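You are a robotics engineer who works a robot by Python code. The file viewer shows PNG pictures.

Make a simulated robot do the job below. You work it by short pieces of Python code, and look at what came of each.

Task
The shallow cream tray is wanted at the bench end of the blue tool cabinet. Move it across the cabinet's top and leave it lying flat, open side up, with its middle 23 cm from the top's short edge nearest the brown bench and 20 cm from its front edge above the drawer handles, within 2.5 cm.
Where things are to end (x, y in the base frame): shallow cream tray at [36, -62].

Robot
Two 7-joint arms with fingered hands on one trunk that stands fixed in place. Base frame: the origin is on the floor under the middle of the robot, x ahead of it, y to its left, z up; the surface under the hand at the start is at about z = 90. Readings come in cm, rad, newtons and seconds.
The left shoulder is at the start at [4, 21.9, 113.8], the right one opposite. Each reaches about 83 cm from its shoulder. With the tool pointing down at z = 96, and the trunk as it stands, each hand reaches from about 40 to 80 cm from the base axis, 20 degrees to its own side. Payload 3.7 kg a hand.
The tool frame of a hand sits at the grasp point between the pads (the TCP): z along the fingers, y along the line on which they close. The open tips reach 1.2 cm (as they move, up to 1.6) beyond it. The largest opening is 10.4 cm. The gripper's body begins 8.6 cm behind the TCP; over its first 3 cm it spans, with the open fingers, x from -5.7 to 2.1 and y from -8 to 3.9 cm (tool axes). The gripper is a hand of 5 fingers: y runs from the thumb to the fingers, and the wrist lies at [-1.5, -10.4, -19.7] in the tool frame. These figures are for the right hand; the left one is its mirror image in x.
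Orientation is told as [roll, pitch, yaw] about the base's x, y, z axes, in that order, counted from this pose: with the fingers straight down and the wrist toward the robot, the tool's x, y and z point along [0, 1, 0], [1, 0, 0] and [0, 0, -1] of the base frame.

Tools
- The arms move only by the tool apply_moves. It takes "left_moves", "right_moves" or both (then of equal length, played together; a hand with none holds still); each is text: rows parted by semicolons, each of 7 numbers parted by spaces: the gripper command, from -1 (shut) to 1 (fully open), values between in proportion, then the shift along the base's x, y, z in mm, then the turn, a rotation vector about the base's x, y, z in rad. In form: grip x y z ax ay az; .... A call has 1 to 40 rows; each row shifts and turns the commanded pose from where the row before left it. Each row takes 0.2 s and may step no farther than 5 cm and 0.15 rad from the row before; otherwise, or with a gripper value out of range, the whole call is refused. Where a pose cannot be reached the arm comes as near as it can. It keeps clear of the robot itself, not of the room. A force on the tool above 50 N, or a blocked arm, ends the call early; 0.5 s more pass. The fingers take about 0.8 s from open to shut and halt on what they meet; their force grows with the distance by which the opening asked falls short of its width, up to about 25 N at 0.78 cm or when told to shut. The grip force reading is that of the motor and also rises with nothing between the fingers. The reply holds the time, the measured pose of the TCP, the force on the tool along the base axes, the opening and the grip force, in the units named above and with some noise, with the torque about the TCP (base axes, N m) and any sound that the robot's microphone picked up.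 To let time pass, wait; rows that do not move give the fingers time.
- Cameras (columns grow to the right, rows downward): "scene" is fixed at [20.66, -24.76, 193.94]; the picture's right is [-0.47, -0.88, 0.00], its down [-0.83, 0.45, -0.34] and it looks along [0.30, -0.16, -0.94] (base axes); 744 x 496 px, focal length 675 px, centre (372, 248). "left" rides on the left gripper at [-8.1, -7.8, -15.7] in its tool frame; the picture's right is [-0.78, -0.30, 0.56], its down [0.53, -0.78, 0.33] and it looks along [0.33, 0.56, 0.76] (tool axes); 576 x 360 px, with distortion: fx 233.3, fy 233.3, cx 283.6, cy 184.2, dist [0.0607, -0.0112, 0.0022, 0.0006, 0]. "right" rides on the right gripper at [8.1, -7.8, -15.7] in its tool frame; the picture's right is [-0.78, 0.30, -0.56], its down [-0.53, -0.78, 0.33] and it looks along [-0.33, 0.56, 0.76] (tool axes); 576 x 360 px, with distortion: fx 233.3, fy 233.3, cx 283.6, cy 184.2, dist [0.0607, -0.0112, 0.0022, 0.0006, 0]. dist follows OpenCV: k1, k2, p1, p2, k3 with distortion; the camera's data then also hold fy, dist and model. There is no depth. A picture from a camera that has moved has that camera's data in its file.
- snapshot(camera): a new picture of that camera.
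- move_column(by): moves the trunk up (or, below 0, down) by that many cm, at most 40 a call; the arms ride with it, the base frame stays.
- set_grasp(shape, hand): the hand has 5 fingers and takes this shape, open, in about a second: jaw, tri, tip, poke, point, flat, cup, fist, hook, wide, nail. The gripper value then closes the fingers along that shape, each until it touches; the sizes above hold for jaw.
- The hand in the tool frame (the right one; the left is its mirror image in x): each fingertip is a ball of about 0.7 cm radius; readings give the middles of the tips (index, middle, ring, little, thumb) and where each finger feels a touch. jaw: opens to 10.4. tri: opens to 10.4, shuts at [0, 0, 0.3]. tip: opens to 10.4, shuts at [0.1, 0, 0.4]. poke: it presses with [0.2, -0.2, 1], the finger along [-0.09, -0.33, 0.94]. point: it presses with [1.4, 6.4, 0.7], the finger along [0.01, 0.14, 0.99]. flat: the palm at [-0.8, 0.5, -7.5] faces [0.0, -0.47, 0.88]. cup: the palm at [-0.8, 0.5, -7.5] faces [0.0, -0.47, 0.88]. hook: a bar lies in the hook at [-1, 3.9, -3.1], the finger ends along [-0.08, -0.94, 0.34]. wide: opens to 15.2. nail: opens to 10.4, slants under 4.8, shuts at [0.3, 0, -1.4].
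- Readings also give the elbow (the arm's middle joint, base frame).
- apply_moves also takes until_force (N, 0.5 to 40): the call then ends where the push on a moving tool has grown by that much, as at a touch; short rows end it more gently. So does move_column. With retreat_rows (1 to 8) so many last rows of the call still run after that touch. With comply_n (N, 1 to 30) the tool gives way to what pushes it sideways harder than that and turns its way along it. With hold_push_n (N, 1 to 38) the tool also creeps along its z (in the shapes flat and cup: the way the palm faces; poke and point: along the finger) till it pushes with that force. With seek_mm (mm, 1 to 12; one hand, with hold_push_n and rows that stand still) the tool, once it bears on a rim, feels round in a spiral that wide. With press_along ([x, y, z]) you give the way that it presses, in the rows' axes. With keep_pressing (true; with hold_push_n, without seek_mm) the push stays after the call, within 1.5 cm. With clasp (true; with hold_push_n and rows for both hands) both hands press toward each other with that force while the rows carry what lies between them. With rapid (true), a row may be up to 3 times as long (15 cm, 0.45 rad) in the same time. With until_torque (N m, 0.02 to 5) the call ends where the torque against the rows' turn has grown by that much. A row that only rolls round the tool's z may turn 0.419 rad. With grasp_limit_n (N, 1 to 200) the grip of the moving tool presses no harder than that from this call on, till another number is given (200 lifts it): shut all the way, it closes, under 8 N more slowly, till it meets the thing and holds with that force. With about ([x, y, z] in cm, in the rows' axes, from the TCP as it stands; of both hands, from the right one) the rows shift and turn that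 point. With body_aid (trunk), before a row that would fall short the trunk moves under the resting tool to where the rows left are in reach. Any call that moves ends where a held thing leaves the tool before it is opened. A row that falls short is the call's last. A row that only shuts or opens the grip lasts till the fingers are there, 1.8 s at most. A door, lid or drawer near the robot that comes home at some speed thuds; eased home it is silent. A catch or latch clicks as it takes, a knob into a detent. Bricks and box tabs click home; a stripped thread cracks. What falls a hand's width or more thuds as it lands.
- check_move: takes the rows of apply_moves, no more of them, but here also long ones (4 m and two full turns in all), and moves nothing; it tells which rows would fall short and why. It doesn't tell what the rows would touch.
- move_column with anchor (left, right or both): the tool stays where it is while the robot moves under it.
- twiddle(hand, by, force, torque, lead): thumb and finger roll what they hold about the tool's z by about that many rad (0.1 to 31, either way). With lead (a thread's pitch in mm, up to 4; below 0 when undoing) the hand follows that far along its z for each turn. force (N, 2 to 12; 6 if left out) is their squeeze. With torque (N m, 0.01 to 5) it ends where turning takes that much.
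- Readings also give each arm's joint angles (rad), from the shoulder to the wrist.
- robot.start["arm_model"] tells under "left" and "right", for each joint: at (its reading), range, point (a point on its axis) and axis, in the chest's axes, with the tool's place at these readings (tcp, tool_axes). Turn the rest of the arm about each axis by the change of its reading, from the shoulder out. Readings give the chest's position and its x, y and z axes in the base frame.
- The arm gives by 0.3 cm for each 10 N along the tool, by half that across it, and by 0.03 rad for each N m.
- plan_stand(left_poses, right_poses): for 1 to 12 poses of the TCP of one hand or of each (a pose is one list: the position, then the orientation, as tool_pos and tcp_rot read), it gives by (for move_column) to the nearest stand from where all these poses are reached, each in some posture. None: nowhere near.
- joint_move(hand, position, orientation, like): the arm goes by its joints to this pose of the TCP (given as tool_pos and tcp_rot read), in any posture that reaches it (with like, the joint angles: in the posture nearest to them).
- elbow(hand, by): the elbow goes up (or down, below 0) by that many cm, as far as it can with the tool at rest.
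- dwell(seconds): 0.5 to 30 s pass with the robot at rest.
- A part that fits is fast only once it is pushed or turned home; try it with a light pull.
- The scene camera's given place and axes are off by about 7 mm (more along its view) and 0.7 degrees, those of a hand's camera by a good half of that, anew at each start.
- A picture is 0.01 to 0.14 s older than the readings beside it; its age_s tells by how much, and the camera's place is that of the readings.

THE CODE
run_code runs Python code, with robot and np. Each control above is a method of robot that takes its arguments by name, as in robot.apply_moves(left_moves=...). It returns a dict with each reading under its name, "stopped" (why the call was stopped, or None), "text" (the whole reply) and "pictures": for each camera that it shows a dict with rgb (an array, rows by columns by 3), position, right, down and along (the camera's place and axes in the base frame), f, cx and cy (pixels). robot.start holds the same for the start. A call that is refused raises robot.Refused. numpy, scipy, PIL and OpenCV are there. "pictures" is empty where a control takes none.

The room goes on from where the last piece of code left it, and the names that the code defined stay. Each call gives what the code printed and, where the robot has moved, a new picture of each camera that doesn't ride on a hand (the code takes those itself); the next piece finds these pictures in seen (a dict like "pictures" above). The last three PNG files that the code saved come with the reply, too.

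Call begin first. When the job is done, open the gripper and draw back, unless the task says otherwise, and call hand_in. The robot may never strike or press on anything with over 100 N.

Request:
begin()

```text
The code runs in /workdir/runs/start0.
time: 0.0
left_tool_pos: [42.61, -1.14, 120.68]
left_tcp_rot: [0.002, 0.001, 0.0]
left_contact_force: [0.1, 0.1, -0.6]
left_torque: [0.02, -0.02, -0.01]
left_width: 10.36
left_gripper_force: 0.1
left_shape: jaw
left_fingertips: [[-0.59, 5.81, 0.31], [1.12, 5.87, 0.39], [2.83, 6.02, -0.01], [4.39, 5.66, -1.93], [-0.04, -5.86, 0.17]]
left_joint angles: [2.138, 0.262, -1.33, 1.655, 1.511, -1.796, 1.379]
left_elbow: [30.02, 28.24, 130.83]
right_tool_pos: [37.79, -39.42, 109.13]
right_tcp_rot: [0.0, 0.002, 0.001]
right_contact_force: [-1.0, -0.1, -0.3]
right_torque: [0.02, 0.01, -0.01]
right_width: 10.39
right_gripper_force: 0.1
right_shape: jaw
right_fingertips: [[0.61, 5.77, 0.32], [-1.06, 5.85, 0.33], [-2.79, 5.88, 0.03], [-4.35, 5.69, -1.9], [-0.06, -5.84, 0.22]]
right_joint angles: [0.183, 1.538, 0.415, 2.112, 1.52, -1.546, 0.527]
right_elbow: [5.79, -53.43, 114.07]
trunk travel left (down, up): [-37.5, 9.6]
chest position: [0.2, -0.18, 113.67]
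chest axes: [[1.0, 0.0002, -0.0011], [-0.0002, 1.0, 0.0019], [0.0011, -0.0019, 1.0]]
at 0 s; pictures: scene
```

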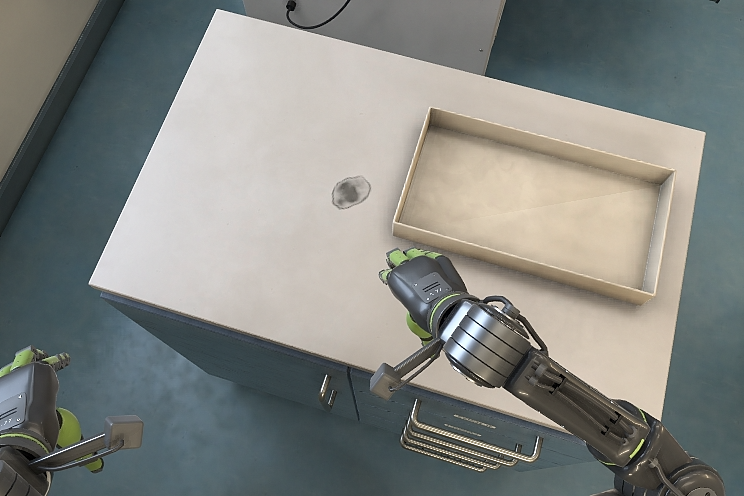

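```python
from PIL import Image
import cv2
print(robot.start.keys())
P=robot.start['pictures']['scene']
print({k:v for k,v in P.items() if k!='rgb'})
def ray(P,u,v):
    if 'dist' in P and P['dist'] is not None:
        K=np.array([[P['f'],0,P['cx']],[0,P.get('fy',P['f']),P['cy']],[0,0,1]])
        x,y=cv2.undistortPoints(np.array([[[u,v]]],float),K,np.array(P['dist'],float))[0,0]
    else:
        x=(u-P['cx'])/P['f']; y=(v-P['cy'])/P['f']
    d=np.array(P['right'])*x+np.array(P['down'])*y+np.array(P['along'])
    return np.array(P['position'],float),d/np.linalg.norm(d)
def at(P,u,v,z):
    o,d=ray(P,u,v); return o+d*(z-o[2])/d[2]
for n,(u,v) in dict(A=(217,9),B=(705,132),C=(89,285),D=(660,425)).items(): print(n,at(P,u,v,90).round(1))
for z in (90,95,98):
  for n,(u,v) in dict(a=(431,108),b=(675,170),c=(654,295),d=(393,222)).items(): print(z,n,at(P,u,v,z).round(1))
Image.fromarray(P['rgb']).resize((1488,992),Image.LANCZOS).save('s.png')
for c in ('left','right'):
    r=robot.snapshot(camera=c)
    Q=r['pictures'][c]
    print({k:v for k,v in Q.items() if k!='rgb'})
    Image.fromarray(Q['rgb']).resize((1152,720),Image.LANCZOS).save(c+'.png')
print(robot.start['arm_model'])
```

```text
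dict_keys(['stopped', 'text', 'time', 'left_tool_pos', 'left_tcp_rot', 'left_contact_force', 'left_torque', 'left_width', 'left_gripper_force', 'left_shape', 'left_fingertips', 'left_joint angles', 'left_elbow', 'right_tool_pos', 'right_tcp_rot', 'right_contact_force', 'right_torque', 'right_width', 'right_gripper_force', 'right_shape', 'right_fingertips', 'right_joint angles', 'right_elbow', 'trunk travel left (down, up)', 'chest position', 'chest axes', 'pictures', 'arm_model'])
{'position': array([ 20.66, -24.76, 193.94]), 'right': array([-0.4728, -0.8811,  0.    ]), 'down': array([-0.83  ,  0.4454, -0.3358]), 'along': array([ 0.2959, -0.1588, -0.9419]), 'f': 675.0, 'cx': 372.0, 'cy': 248.0, 'age_s': 0.095}
A [108.9 -39.2  90. ]
B [  44.8 -103.5   90. ]
C [69.2  0.7 90. ]
D [  8.2 -66.9  90. ]
90 a [ 71.5 -63.9  90. ]
90 b [ 41.3 -94.5  90. ]
90 c [ 25.  -78.2  90. ]
90 d [ 55.7 -47.5  90. ]
95 a [ 69.1 -62.   95. ]
95 b [ 40.3 -91.1  95. ]
95 c [ 24.8 -75.6  95. ]
95 d [ 54.  -46.4  95. ]
98 a [ 67.6 -60.9  98. ]
98 b [ 39.7 -89.1  98. ]
98 c [ 24.7 -74.   98. ]
98 d [ 53.  -45.8  98. ]
{'position': array([ 34.91,  -9.38, 136.23]), 'right': array([-0.2966, -0.7752, -0.5578]), 'down': array([-0.7778,  0.5349, -0.3298]), 'along': array([ 0.554 ,  0.336 , -0.7617]), 'f': 233.3, 'cx': 283.6, 'cy': 184.2, 'fy': 233.3, 'dist': array([ 0.0607, -0.0112,  0.0022,  0.0006,  0.    ]), 'model': 'radial', 'age_s': 0.105}
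{'position': array([ 30.23, -31.24, 124.76]), 'right': array([ 0.2974, -0.7765,  0.5555]), 'down': array([-0.7761, -0.5355, -0.333 ]), 'along': array([ 0.556 , -0.3321, -0.762 ]), 'f': 233.3, 'cx': 283.6, 'cy': 184.2, 'fy': 233.3, 'dist': array([ 0.0607, -0.0112,  0.0022,  0.0006,  0.    ]), 'model': 'radial', 'age_s': 0.094}
{'left': {'at': [2.13785, 0.2611, -1.32924, 1.65492, 1.5118, -1.79647, 1.37881], 'range': [[-1.15192, 2.96706], [-0.40143, 2.56563], [-2.56563, 2.56563], [0.03491, 2.51327], [-2.86234, 2.86234], [-2.00713, 2.00713], [-3.00197, 3.00197]], 'point': [[3.87, 15.28, 0.03], [3.87, 22.13, 0.02], [11.62, 24.6, 4.96], [29.87, 28.48, 17.17], [31.64, 19.88, 21.01], [31.91, 0.85, 26.85], [35.23, 0.84, 22.46]], 'axis': [[0.0, -1.0, 0.0019], [-0.538, 0.0016, 0.8429], [-0.8144, -0.2591, -0.5193], [0.5744, -0.2325, -0.7848], [-0.0138, 0.9559, -0.2934], [-0.7832, -0.1928, -0.5911], [-0.6028, 0.0021, 0.7979]], 'slides': [False, False, False, False, False, False, False], 'tcp': [42.38, -0.71, 7.14], 'tool_axes': [[-0.0003, 1.0, -0.0029], [1.0, 0.0003, 0.0012], [0.0012, -0.0029, -1.0]]}, 'right': {'at': [0.18378, 1.53781, 0.41469, 2.11255, 1.52053, -1.54566, 0.52674], 'range': [[-1.15192, 2.96706], [-0.40143, 2.56563], [-2.56563, 2.56563], [0.03491, 2.51327], [-2.86234, 2.86234], [-2.00713, 2.00713], [-3.00197, 3.00197]], 'point': [[3.87, -14.84, 0.09], [3.87, -21.7, 0.1], [3.93, -31.21, -0.19], [5.72, -53.42, 0.27], [13.18, -50.42, 5.47], [27.2, -40.37, 15.41], [30.52, -40.38, 11.02]], 'axis': [[0.0, -1.0, 0.0019], [-0.983, -0.0004, -0.1838], [0.0061, -0.9995, -0.0305], [-0.5642, -0.0286, 0.8251], [0.7043, 0.5049, 0.4991], [0.402, -0.863, 0.3059], [0.6028, -0.0021, -0.7979]], 'slides': [False, False, False, False, False, False, False], 'tcp': [37.67, -38.92, -4.31], 'tool_axes':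 [[-0.001, 1.0, -0.0034], [1.0, 0.001, 0.0012], [0.0012, -0.0034, -1.0]]}}
at 0 s; pictures: s.png, left.png, right.png
```

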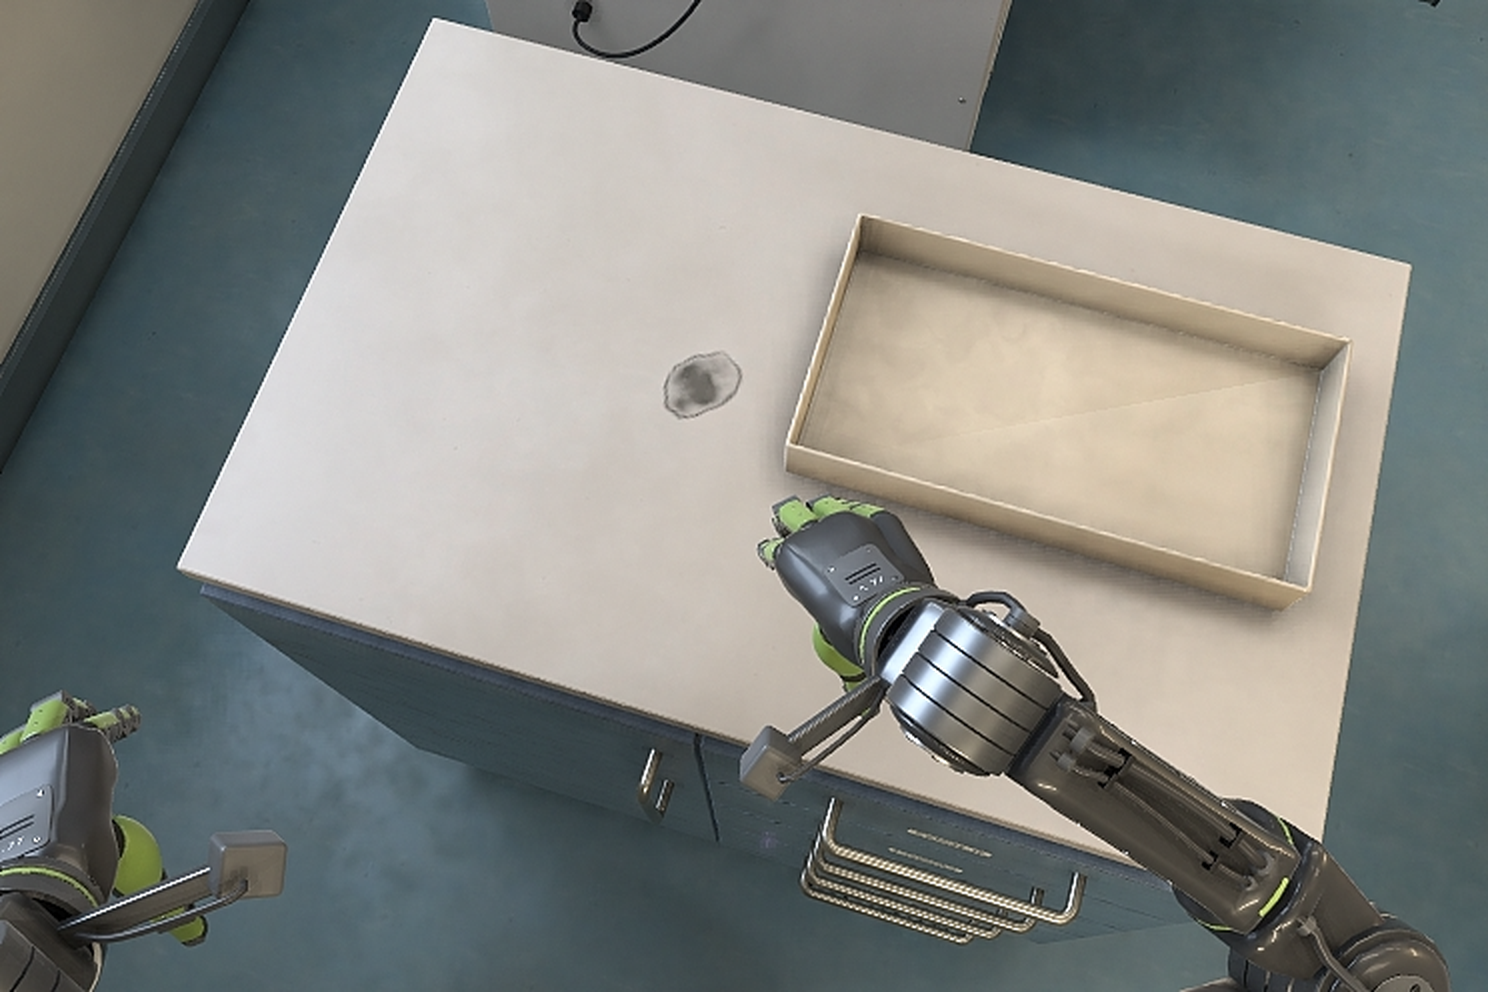

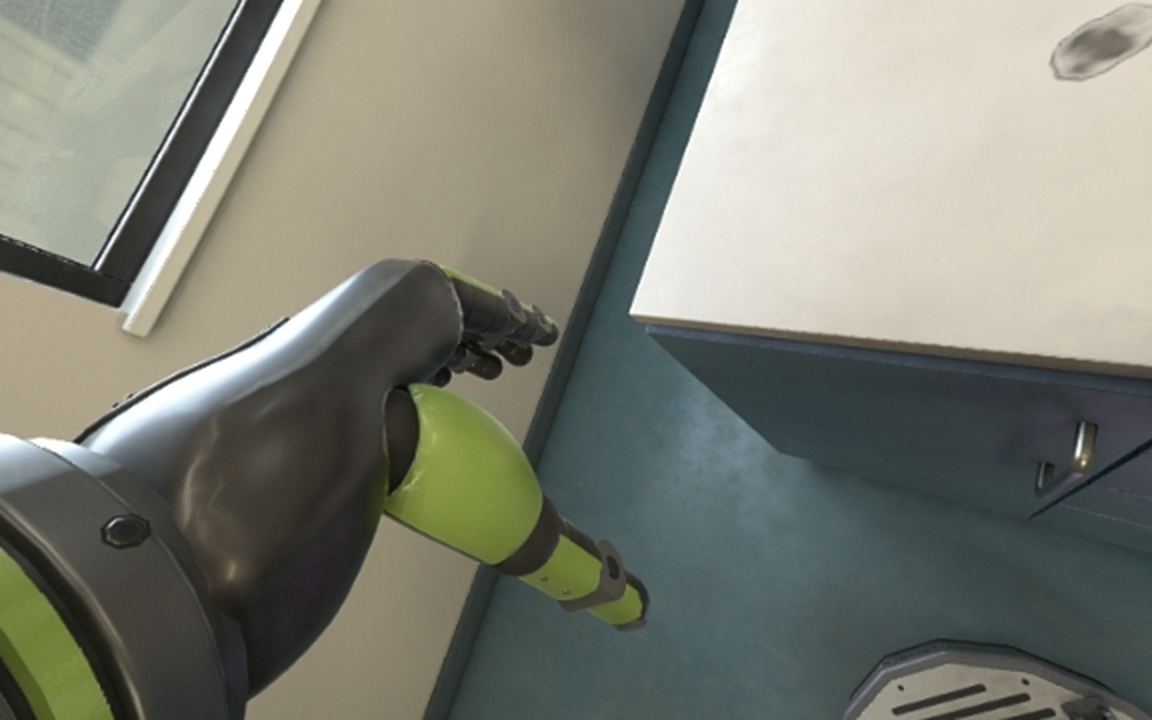

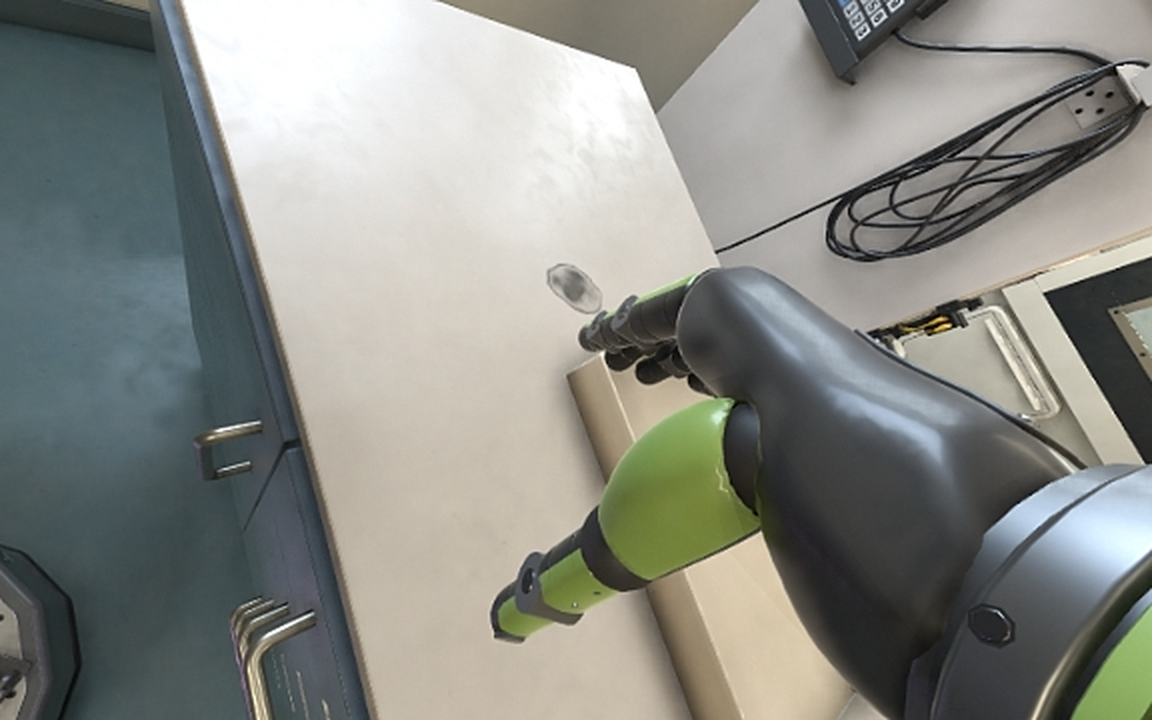

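```python
def crop(P,u,v,r=20,s=10):
    im=Image.fromarray(P['rgb']).crop((u-r,v-r,u+r,v+r)).resize((2*r*s,2*r*s),Image.BICUBIC)
    from PIL import ImageDraw
    d=ImageDraw.Draw(im)
    for k in range(-r,r+1):
        if (u+k)%10==0:
            x=(k+r+0.5)*s; d.line([(x,0),(x,10)],fill='red'); d.text((x+2,10),str(u+k),fill='red')
        if (v+k)%10==0:
            y=(k+r+0.5)*s; d.line([(0,y),(10,y)],fill='red'); d.text((12,y-5),str(v+k),fill='red')
    return im
def sheet(P,pts,name,r=20,s=10,cols=4):
    W=2*r*s; rows=(len(pts)+cols-1)//cols
    S=Image.new('RGB',(W*cols,W*rows))
    for i,(u,v) in enumerate(pts): S.paste(crop(P,u,v,r,s),((i%cols)*W,(i//cols)*W))
    S.save(name)
sheet(P,[(431,116),(668,177),(647,297),(397,226),(217,15),(700,135),(95,285),(660,415)],'c.png')
print(robot.plan_stand(right_poses=[[39.5,-61,104,0,0,-0.785],[39.5,-61,93,0,0,-0.785],[28,-54,93,0,0,-0.785],[28,-54,106,0,0,-0.785]]))
```

```text
{'stopped': None, 'text': 'by: 0.0', 'by': 0.0, 'pictures': {}}
at 0 s; pictures: scene, c.png
```

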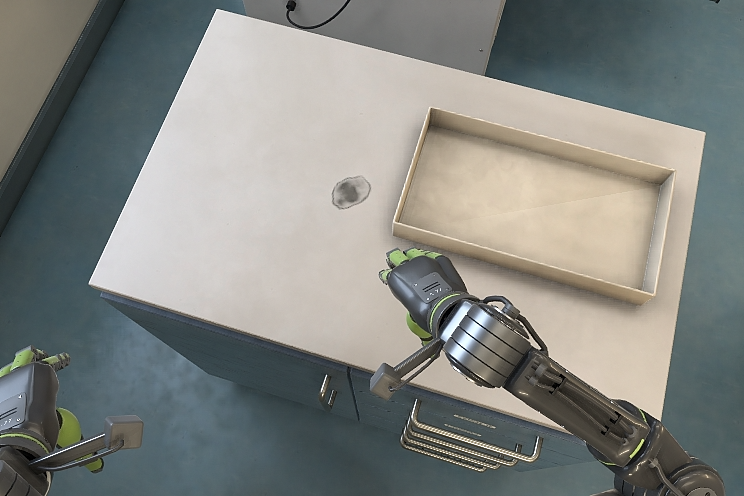

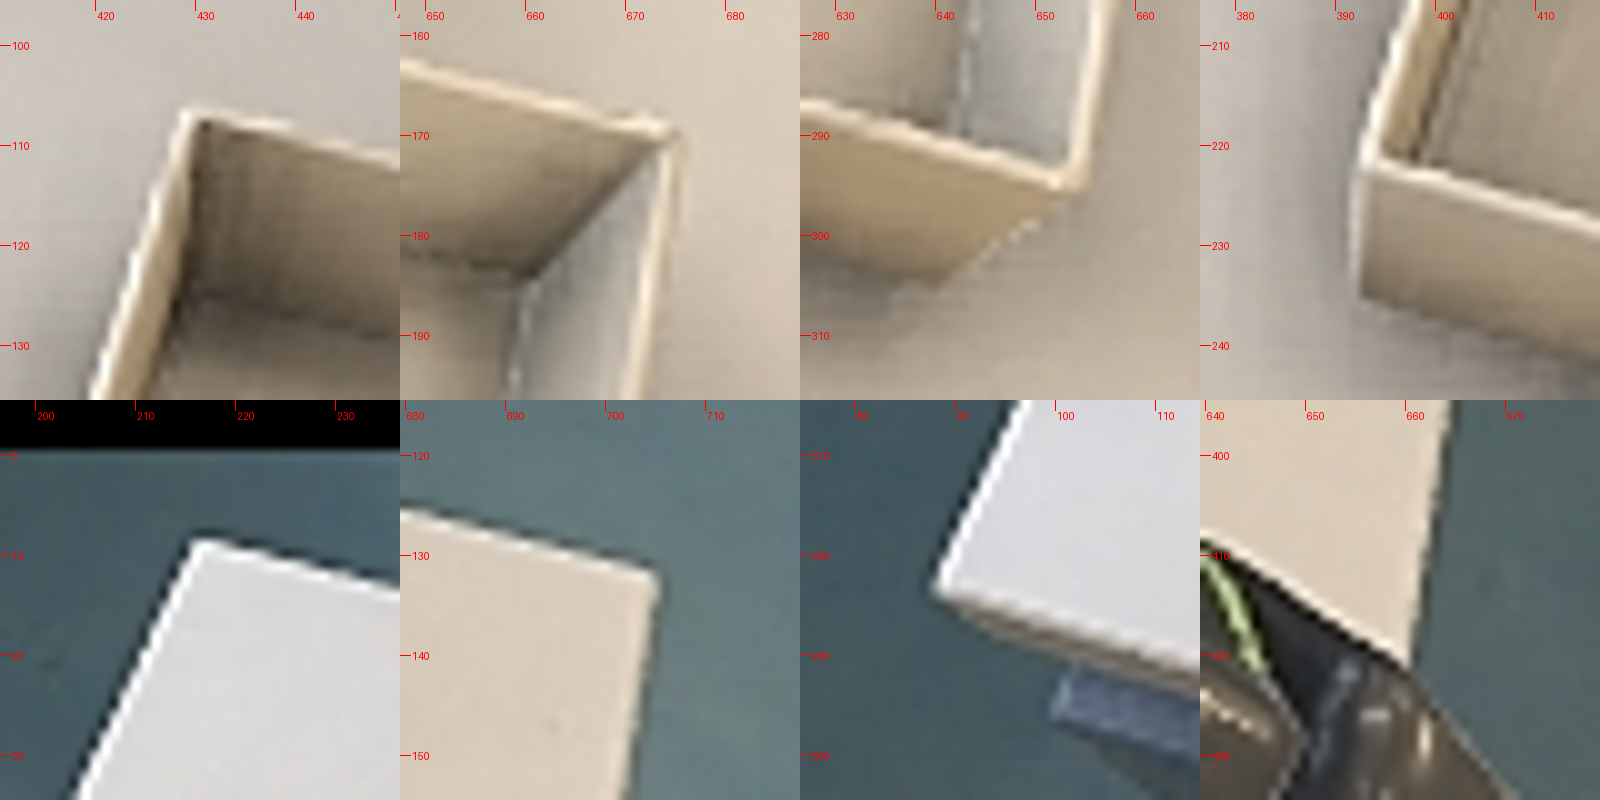

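```python
from scipy.spatial.transform import Rotation as Rot
from scipy.optimize import least_squares
def proj(P,X):
    d=np.array(X,float)-P['position']
    c=np.array([d@P['right'],d@P['down'],d@P['along']])
    K=np.array([[P['f'],0,P['cx']],[0,P.get('fy',P['f']),P['cy']],[0,0,1]])
    return cv2.projectPoints(c[None],np.zeros(3),np.zeros(3),K,np.array(P.get('dist',np.zeros(5)),float))[0][0,0]
def tray_pts(x,z0=90):
    cx,cy,th,L,W,H=x
    u=np.array([np.cos(th),np.sin(th),0]); v=np.array([np.sin(th),-np.cos(th),0]); c=np.array([cx,cy,z0]); h=np.array([0,0,H])
    return dict(a=c+u*L/2+v*W/2+h,b=c-u*L/2+v*W/2+h,c=c-u*L/2-v*W/2+h,d=c+u*L/2-v*W/2+h,c0=c-u*L/2-v*W/2,d0=c+u*L/2-v*W/2)
obs=dict(a=(429,106),b=(676,169.3),c=(654.7,295.5),d=(392.3,222.3),c0=(640.3,305.3),d0=(392.3,235))
f=lambda x:np.concatenate([proj(P,tray_pts(x)[k])-np.array(o) for k,o in obs.items()])
s=least_squares(f,[47,-68,0.78,41,22,6]); print(s.x.round(3),s.fun.round(1)); T0=s.x
A=at(P,216,8.3,90);B=at(P,705.5,131.7,90);C=at(P,88,283.7,90);E=at(P,660.5,420,90)
print(A,B,C,E, np.linalg.norm(A-B),np.linalg.norm(A-C))
for n,d in dict(BA=A-B,CA=A-C,EB=B-E).items(): print(n,np.degrees(np.arctan2(d[1],d[0])))
F=at(P,585,444,90); print(F, np.degrees(np.arctan2(*(C-F)[1::-1])))
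def dist_line(p,a,b):
    d=(b-a)[:2]/np.linalg.norm((b-a)[:2]); q=np.array(p[:2])-a[:2]; return d[0]*q[1]-d[1]*q[0]
for p in (T0[:2],(36,-62)): print(dist_line(p,E,B),dist_line(p,C,F))
print(robot.check_move(right_moves='1 0 0 120 0 0 0; 1 0 -150 0 0 0 -0.785; 1 0 0 0 0 0 -0.6')['text'])
```

```text
[ 46.955 -68.47    0.786  41.113  21.903   5.749] [ 0.2 -0.4 -0.3  0.4  0.1 -0.1  0.4  0.   0.2 -0.1 -0.6  0.3]
[109.09187366 -39.07949669  90.        ] [  44.79874104 -103.63645384   90.        ] [69.49969132  0.7437125  90.        ] [  8.75587884 -67.4394103   90.        ] 91.1109632180141 56.1553994985999
BA 45.11731470964302
CA -45.16667834651548
EB -45.12228596089734
[ 11.22985039 -55.51031524  90.        ] 43.99160180297595
26.34137008907734 34.13617888034267
23.143601144969413 21.873129135524557
every row is in reach
right fingertips at the last pose, as now bent (base frame): [[39.5, -59.8, 121.0], [37.8, -60.2, 120.9], [36.1, -60.5, 121.3], [34.6, -60.6, 123.2], [36.7, -48.4, 121.1]]
at 0 s; pictures: scene
```

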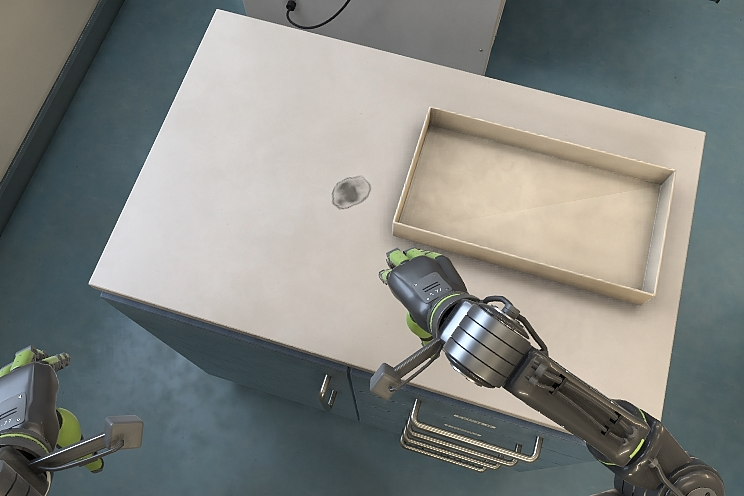

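```python
R0=np.array([[0,1,0],[1,0,0],[0,0,-1]],float).T
state={'r':robot.start}
cmd={'pos':np.array(robot.start['right_tool_pos'],float),'rot':Rot.from_euler('xyz',robot.start['right_tcp_rot'])}
def show(r):
    print('stopped',r['stopped'],'|',{k:r[k] for k in r if k.startswith('right_') and k!='right_shape'}, r.get('chest position'))
def rows(g,d,w=(0,0,0),step=3.0,astep=0.1,n=None):
    d=np.array(d,float);w=np.array(w,float)
    n=n or max(1,int(np.ceil(max(np.linalg.norm(d)/step,np.linalg.norm(w)/astep))))
    return '; '.join(['%.3f %.3f %.3f %.3f %.5f %.5f %.5f'%(g,*(d*10/n),*(w/n))]*n)
def go(g,pos,rpy=None,step=3.0,astep=0.1,**kw):
    r0=state['r']
    d=np.array(pos,float)-np.array(r0['right_tool_pos'])
    w=(0,0,0) if rpy is None else (Rot.from_euler('xyz',rpy)*Rot.from_euler('xyz',r0['right_tcp_rot']).inv()).as_rotvec()
    r=robot.apply_moves(right_moves=rows(g,d,w,step,astep),**kw); state['r']=r; show(r); return r
def snap(c,name=None,s=2):
    r=robot.snapshot(camera=c); Q=r['pictures'][c]
    im=Image.fromarray(Q['rgb']); im.resize((im.width*s,im.height*s),Image.LANCZOS).save((name or c)+'.png'); return Q
go(1,[37.8,-39.4,119],[0,0,0])
go(1,[37.8,-54,120],[0,0,-0.785])
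Q1=snap('right','q1')
go(1,[37.8,-54,120],[0,0,-1.385])
Q2=snap('right','q2')
```

```text
stopped None | {'right_tool_pos': [37.89, -39.25, 119.25], 'right_tcp_rot': [0.002, 0.002, 0.001], 'right_contact_force': [-0.5, 0.7, 0.8], 'right_torque': [0.03, 0.01, -0.01], 'right_width': 10.39, 'right_gripper_force': 0.1, 'right_fingertips': [[0.61, 5.77, 0.32], [-1.06, 5.85, 0.33], [-2.79, 5.88, 0.03], [-4.35, 5.69, -1.9], [-0.06, -5.84, 0.22]], 'right_joint angles': [0.152, 1.897, 0.494, 1.89, 1.838, -1.461, 0.459], 'right_elbow': [4.14, -51.97, 125.14]} [0.18, -0.16, 113.67]
stopped None | {'right_tool_pos': [37.52, -53.94, 119.74], 'right_tcp_rot': [-0.001, -0.004, -0.784], 'right_contact_force': [-0.2, 1.0, 0.3], 'right_torque': [0.02, 0.02, 0.0], 'right_width': 10.39, 'right_gripper_force': 0.0, 'right_fingertips': [[0.61, 5.77, 0.32], [-1.06, 5.85, 0.33], [-2.79, 5.88, 0.03], [-4.35, 5.69, -1.9], [-0.06, -5.84, 0.22]], 'right_joint angles': [0.201, 1.93, 0.33, 1.667, 1.478, -1.644, 0.86], 'right_elbow': [3.5, -51.37, 125.83]} [0.2, -0.22, 113.64]
stopped None | {'right_tool_pos': [37.95, -53.91, 120.15], 'right_tcp_rot': [0.001, 0.004, -1.385], 'right_contact_force': [0.1, -0.2, 0.1], 'right_torque': [-0.02, -0.01, 0.02], 'right_width': 10.39, 'right_gripper_force': 0.0, 'right_fingertips': [[0.61, 5.77, 0.32], [-1.06, 5.85, 0.33], [-2.79, 5.88, 0.03], [-4.35, 5.69, -1.9], [-0.06, -5.84, 0.22]], 'right_joint angles': [-0.033, 2.168, 0.337, 1.581, 1.531, -1.77, 1.436], 'right_elbow': [6.53, -47.93, 132.3]} [0.22, -0.16, 113.64]
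at 6 s; pictures: scene, q1.png, q2.png
```

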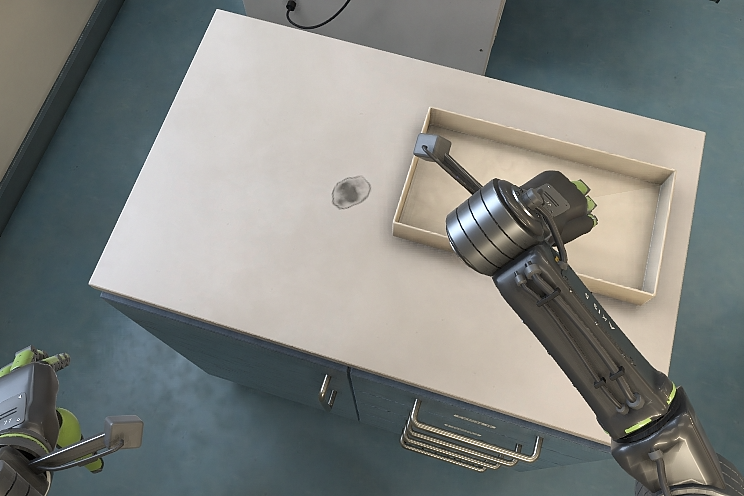

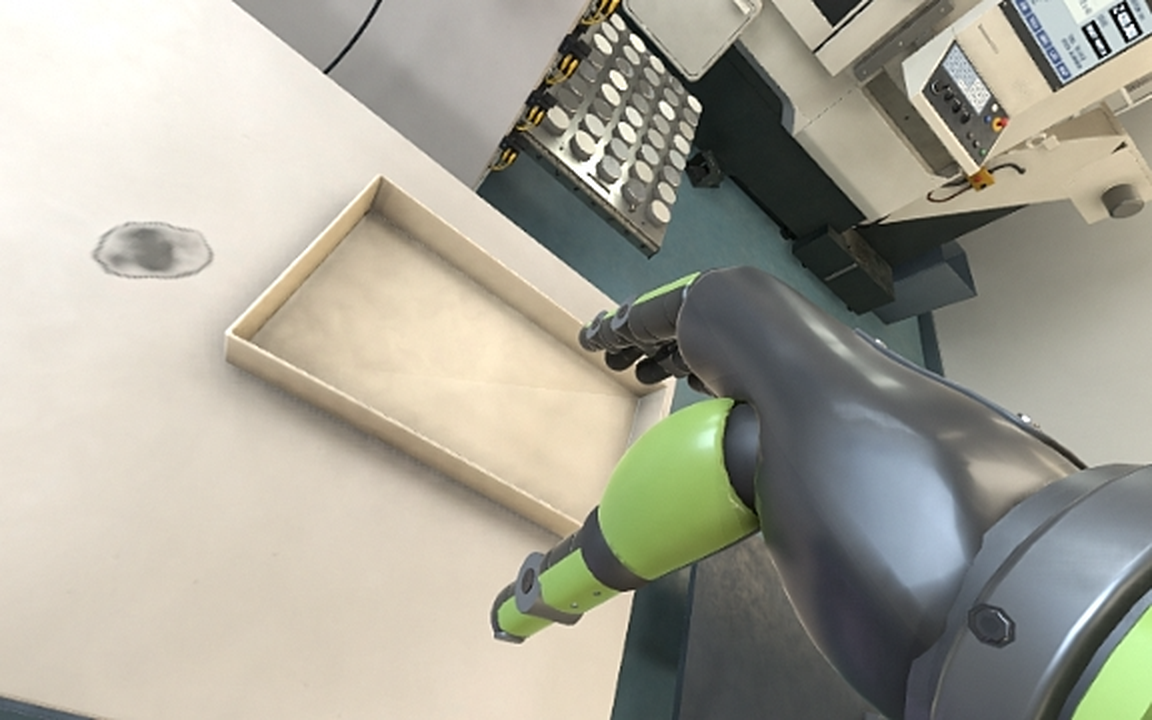

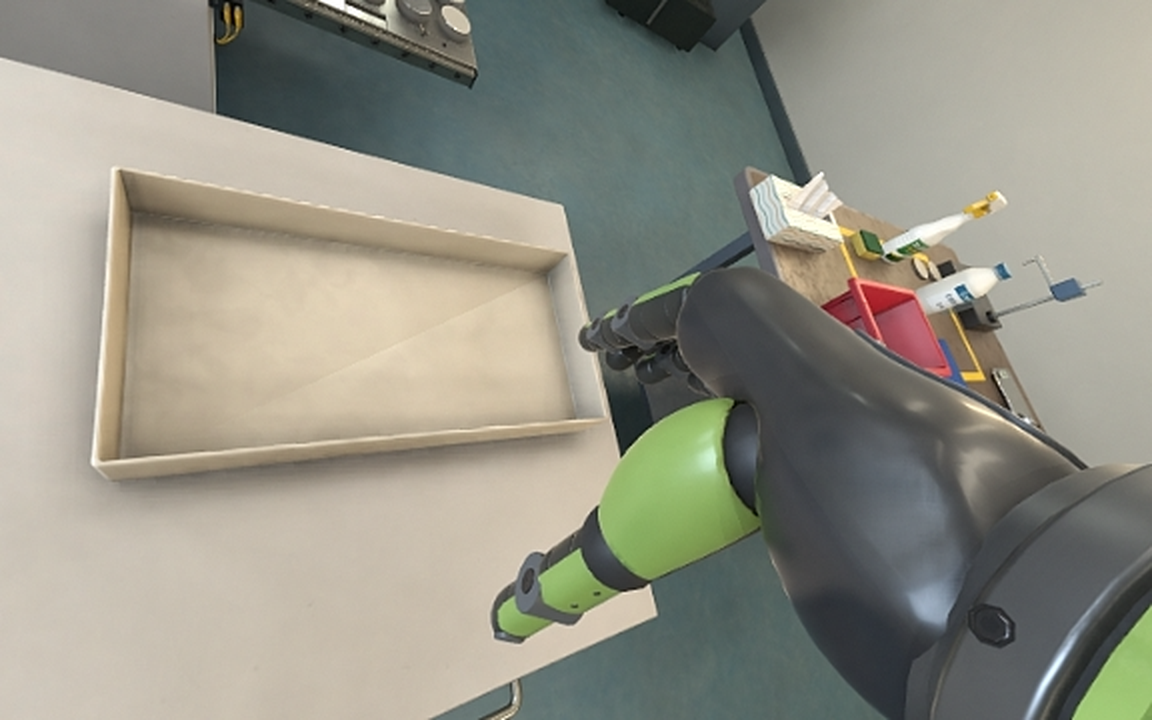

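```python
def tri(obs):
    Aa=np.zeros((3,3));b=np.zeros(3)
    for Pp,u,v in obs:
        o,d=ray(Pp,u,v); M=np.eye(3)-np.outer(d,d); Aa+=M;b+=M@o
    X=np.linalg.solve(Aa,b); return X.round(2),[(proj(Pp,X)-[u,v]).round(1) for Pp,u,v in obs]
h=lambda u,v:((u+0.5)/2-0.5,(v+0.5)/2-0.5)
print('a',tri([(P,429,106),(Q1,*h(381,175)),(Q2,*h(113,167))]))
print('b',tri([(P,676,169.3),(Q2,*h(571,252))]))
print('c',tri([(P,654.7,295.5),(Q2,*h(608,421))]))
print('d',tri([(P,392.3,222.3),(Q1,*h(225,333)),(Q2,*h(91,463))]))
print('d0',tri([(P,392.3,235),(Q1,*h(227,362)),(Q2,*h(111,482))]))
print('B',tri([(P,705.5,131.7),(Q2,*h(562,204))]))
print('D',at(Q2,*h(657,615),90),'B',at(Q2,*h(562,204),90),'front',at(Q2,*h(432,718),90),at(Q1,*h(0,695),90),at(Q1,*h(100,719),90))
for k,o in dict(a=(113,167),b=(571,252),c=(608,421),d=(91,463)).items(): print(k,at(Q2,*h(*o),95.75).round(1),tray_pts(T0)[k].round(1))
S2=seen['scene']
sheet(S2,[(600,438),(500,410),(400,381),(300,350),(200,319),(670,360),(680,295),(692,220)],'c.png')
```

```text
a (array([ 68.62, -61.04,  97.04]), [array([-0.6, -0.2]), array([ 0.1, -0.2]), array([1.3, 0.5])])
b (array([ 40.55, -91.61,  94.83]), [array([ 0.1, -1.2]), array([0. , 0.7])])
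c (array([ 24.74, -75.84,  94.72]), [array([ 0.2, -0.3]), array([-0.1,  0.2])])
d (array([ 54.46, -46.33,  95.08]), [array([-1.1, -2.6]), array([0.6, 1.8]), array([1. , 1.2])])
d0 (array([ 54.03, -46.33,  90.08]), [array([-0.7, -1.8]), array([-0.4,  1.4]), array([ 1.1, -0. ])])
B (array([  45.54, -105.2 ,   88.26]), [array([-0.1, -2.1]), array([0.2, 1.2])])
D [  5.57728409 -63.73582391  90.        ] B [  45.79993688 -103.31035006   90.        ] front [ 24.35212085 -44.84285415  90.        ] [ 36.36266789 -33.13669065  90.        ] [ 32.81702278 -36.65927656  90.        ]
a [ 69.5 -61.5  95.8] [ 69.2 -61.7  95.7]
b [ 40.8 -90.7  95.8] [ 40.2 -90.8  95.7]
c [ 25.2 -75.1  95.8] [ 24.7 -75.3  95.7]
d [ 54.5 -46.3  95.8] [ 53.7 -46.2  95.7]
at 6 s; pictures: c.png
```

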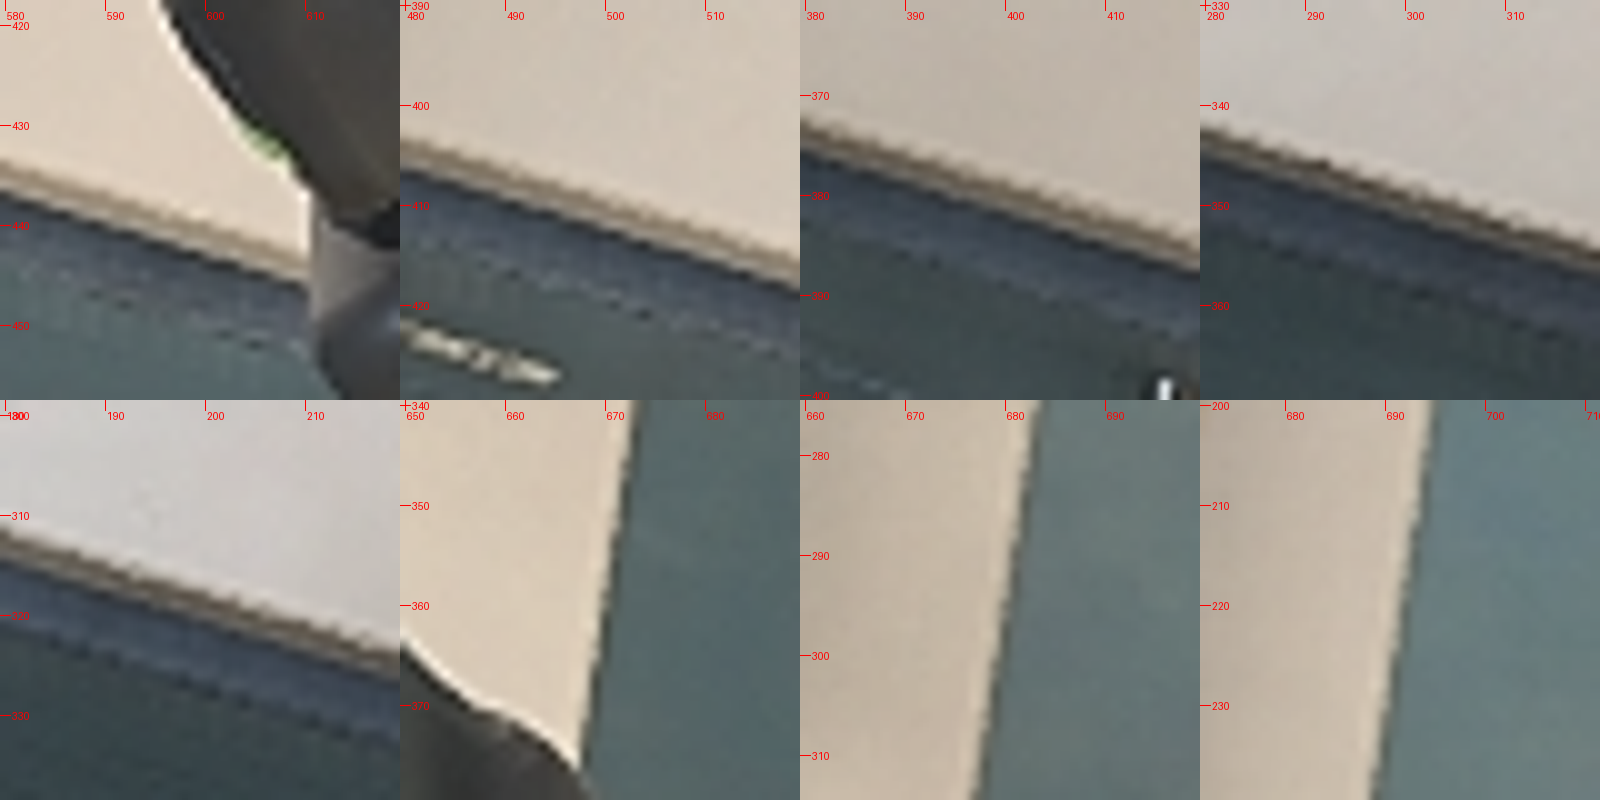

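```python
F=at(P,600,439.3,90)
print(F,np.degrees(np.arctan2(*(C-F)[1::-1])))
for p in (T0[:2],(36,-62)): print(dist_line(p,E,B),dist_line(p,C,F))
U=np.array([np.cos(0.786),np.sin(0.786),0]);V=np.array([np.sin(0.786),-np.cos(0.786),0])
cen=np.array([47.3,-68.4,0])
G=cen-V*(21.9/2-0.15)+U*0.3
print(G)
print(robot.check_move(right_moves='1 %.1f %.1f 0 0 0 0.6; 1 0 0 -160 0 0 0; 1 0 0 -110 0 0 0; 1 -120 74 0 0 0 0; 1 0 0 120 0 0 0'%((G[0]-37.95)*10,(G[1]+53.91)*10))['text'])
go(1,[G[0],G[1],114],[0,0,-0.785])
go(0.2,[G[0],G[1],101],[0,0,-0.785],step=2)
Q3=snap('right','q3')
```

```text
[ 10.7347856  -57.85287471  90.        ] 44.917827106611824
26.34137008907734 33.09243859769298
23.143601144969413 20.776227105268422
[ 39.8706564  -60.55558456   0.        ]
every row is in reach
right fingertips at the last pose, as now bent (base frame): [[32.4, -56.9, 104.9], [31.3, -58.2, 104.8], [30.1, -59.4, 105.2], [28.9, -60.3, 107.1], [23.8, -49.0, 105.0]]
stopped None | {'right_tool_pos': [39.87, -60.49, 113.96], 'right_tcp_rot': [0.001, 0.0, -0.788], 'right_contact_force': [0.1, -0.6, -0.6], 'right_torque': [-0.03, -0.01, -0.01], 'right_width': 10.39, 'right_gripper_force': 0.0, 'right_fingertips': [[0.61, 5.77, 0.32], [-1.06, 5.85, 0.33], [-2.79, 5.88, 0.03], [-4.35, 5.69, -1.9], [-0.06, -5.84, 0.22]], 'right_joint angles': [0.178, 1.813, 0.223, 1.543, 1.36, -1.501, 0.738], 'right_elbow': [4.49, -52.65, 122.1]} [0.11, -0.31, 113.71]
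stopped None | {'right_tool_pos': [39.84, -60.77, 101.02], 'right_tcp_rot': [-0.008, -0.005, -0.783], 'right_contact_force': [0.4, -0.2, -0.1], 'right_torque': [0.02, -0.03, 0.0], 'right_width': 6.27, 'right_gripper_force': 0.2, 'right_fingertips': [[0.62, 3.86, 0.41], [-1.1, 3.7, 0.48], [-2.68, 3.95, -0.01], [-4.29, 4.12, -1.22], [0.03, -3.91, 0.29]], 'right_joint angles': [0.168, 1.229, 0.445, 1.723, 0.812, -1.7, 0.606], 'right_elbow': [7.22, -52.0, 104.03]} [0.18, -0.3, 113.44]
at 10 s; pictures: scene, q3.png
```

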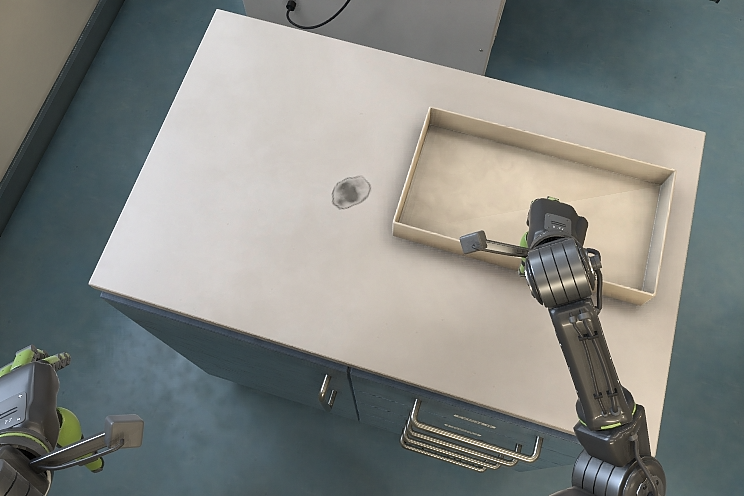

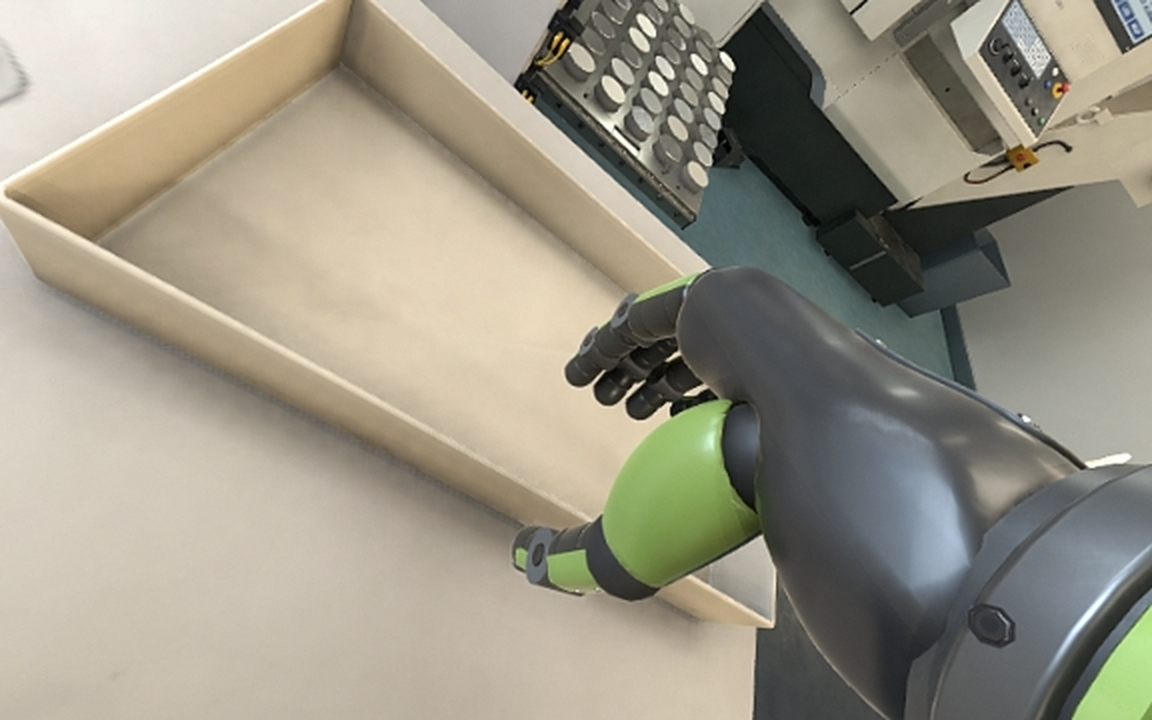

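```python
r=robot.move_column(by=7,anchor='right'); state['r']=r; show(r)
r=robot.elbow(hand='right',by=8); state['r']=r; show(r)
Q3=snap('right','q3')
for o in [(2,190),(200,312),(400,420),(560,510),(773,627)]:
    p=at(Q3,*h(*o),95.6); print(p.round(1), ((p-G)@U).round(2), ((p-G)@V).round(2))
```

```text
stopped None | {'right_tool_pos': [39.85, -60.73, 100.99], 'right_tcp_rot': [-0.008, -0.005, -0.783], 'right_contact_force': [-0.2, 0.9, -0.2], 'right_torque': [-0.01, -0.01, 0.0], 'right_width': 6.3, 'right_gripper_force': 0.0, 'right_fingertips': [[0.62, 3.86, 0.41], [-1.1, 3.7, 0.48], [-2.68, 3.95, -0.01], [-4.29, 4.12, -1.22], [0.03, -3.91, 0.29]], 'right_joint angles': [0.009, 1.082, 0.503, 1.754, 0.696, -1.585, 0.592], 'right_elbow': [5.75, -50.36, 106.87]} [0.21, -0.29, 120.66]
stopped None | {'right_tool_pos': [40.07, -60.75, 101.14], 'right_tcp_rot': [-0.004, -0.004, -0.784], 'right_contact_force': [0.3, 0.6, -0.6], 'right_torque': [0.02, 0.0, 0.03], 'right_width': 6.3, 'right_gripper_force': 0.1, 'right_fingertips': [[0.62, 3.86, 0.41], [-1.1, 3.7, 0.48], [-2.68, 3.95, -0.01], [-4.29, 4.12, -1.22], [0.03, -3.91, 0.29]], 'right_joint angles': [-0.464, 1.339, 0.672, 1.754, 0.922, -1.349, 0.817], 'right_elbow': [2.96, -53.13, 114.39]} [0.18, -0.3, 120.7]
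[ 54.7 -46.4  95.6] 20.48 0.54
[ 49.9 -50.6  95.6] 14.12 0.06
[ 44.  -56.5  95.6] 5.77 0.09
[ 37.5 -63.1  95.6] -3.48 0.07
[ 25.6 -75.4  95.6] -20.58 0.41
at 12 s; pictures: scene, q3.png
```

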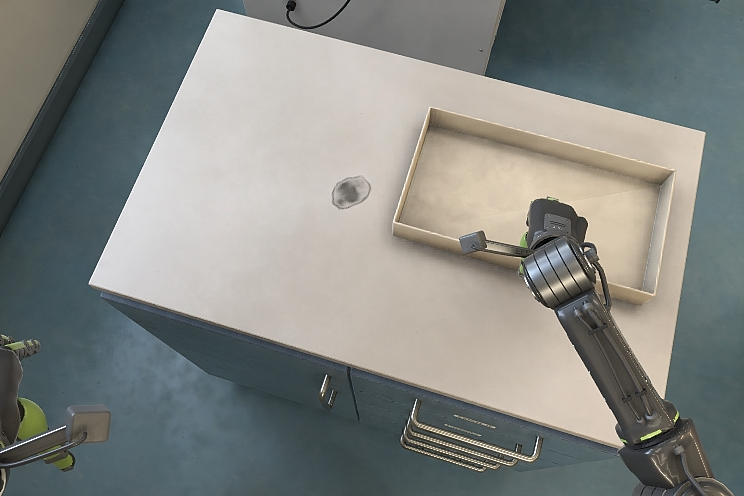

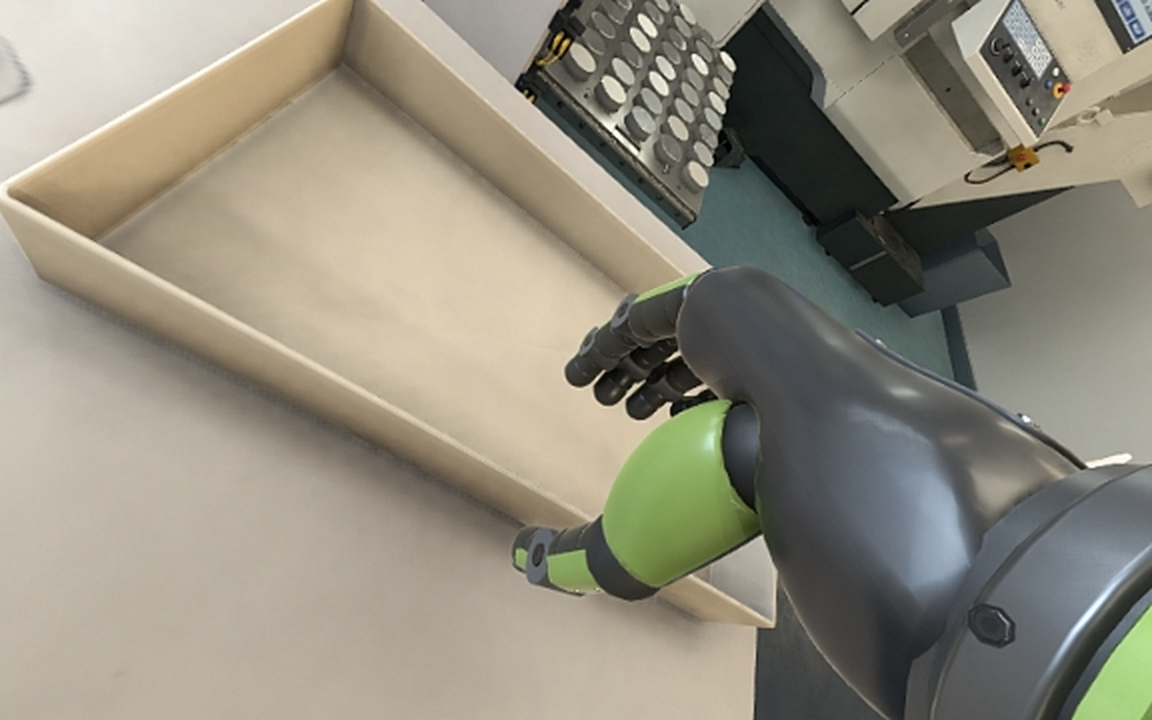

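```python
r=robot.set_grasp(shape='tri',hand='right'); state['r']=r; show(r)
G2=G+V*0.3
go(0,[G2[0],G2[1],99],[0,0,-0.785],step=0.5)
go(0,[G2[0],G2[1],93.3],[0,0,-0.785],step=0.8,until_force=5)
Q4=snap('right','q4')
```

```text
stopped None | {'right_tool_pos': [40.05, -60.77, 101.13], 'right_tcp_rot': [-0.006, -0.003, -0.784], 'right_contact_force': [0.3, -0.8, -0.3], 'right_torque': [0.01, -0.03, 0.0], 'right_width': 10.31, 'right_gripper_force': 0.1, 'right_fingertips': [[0.94, 5.66, 0.29], [-0.92, 5.77, 0.34], [-2.55, -0.73, -5.14], [-3.72, -0.86, -5.64], [0.0, -5.91, 0.13]], 'right_joint angles': [-0.463, 1.339, 0.67, 1.754, 0.92, -1.351, 0.817], 'right_elbow': [2.96, -53.13, 114.39]} [0.19, -0.3, 120.7]
stopped None | {'right_tool_pos': [40.11, -60.71, 98.78], 'right_tcp_rot': [0.001, 0.001, -0.785], 'right_contact_force': [-0.3, 0.7, 0.3], 'right_torque': [-0.02, 0.0, 0.01], 'right_width': 4.99, 'right_gripper_force': 0.0, 'right_fingertips': [[0.94, 3.29, 0.43], [-0.93, 3.35, 0.37], [-2.51, -0.69, -5.54], [-3.7, -0.77, -6.21], [-0.02, -3.14, 0.39]], 'right_joint angles': [-0.468, 1.319, 0.621, 1.745, 0.901, -1.295, 0.834], 'right_elbow': [2.57, -52.86, 113.87]} [0.18, -0.3, 120.7]
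stopped None | {'right_tool_pos': [39.78, -60.75, 93.4], 'right_tcp_rot': [0.001, 0.001, -0.785], 'right_contact_force': [0.3, -0.6, 0.3], 'right_torque': [0.02, -0.02, 0.0], 'right_width': 5.15, 'right_gripper_force': 0.0, 'right_fingertips': [[0.94, 3.29, 0.43], [-0.93, 3.35, 0.37], [-2.51, -0.69, -5.54], [-3.7, -0.77, -6.21], [-0.02, -3.37, 0.33]], 'right_joint angles': [-0.51, 1.306, 0.504, 1.719, 0.845, -1.148, 0.906], 'right_elbow': [2.03, -52.85, 113.54]} [0.05, -0.19, 120.65]
at 17 s; pictures: scene, q4.png
```

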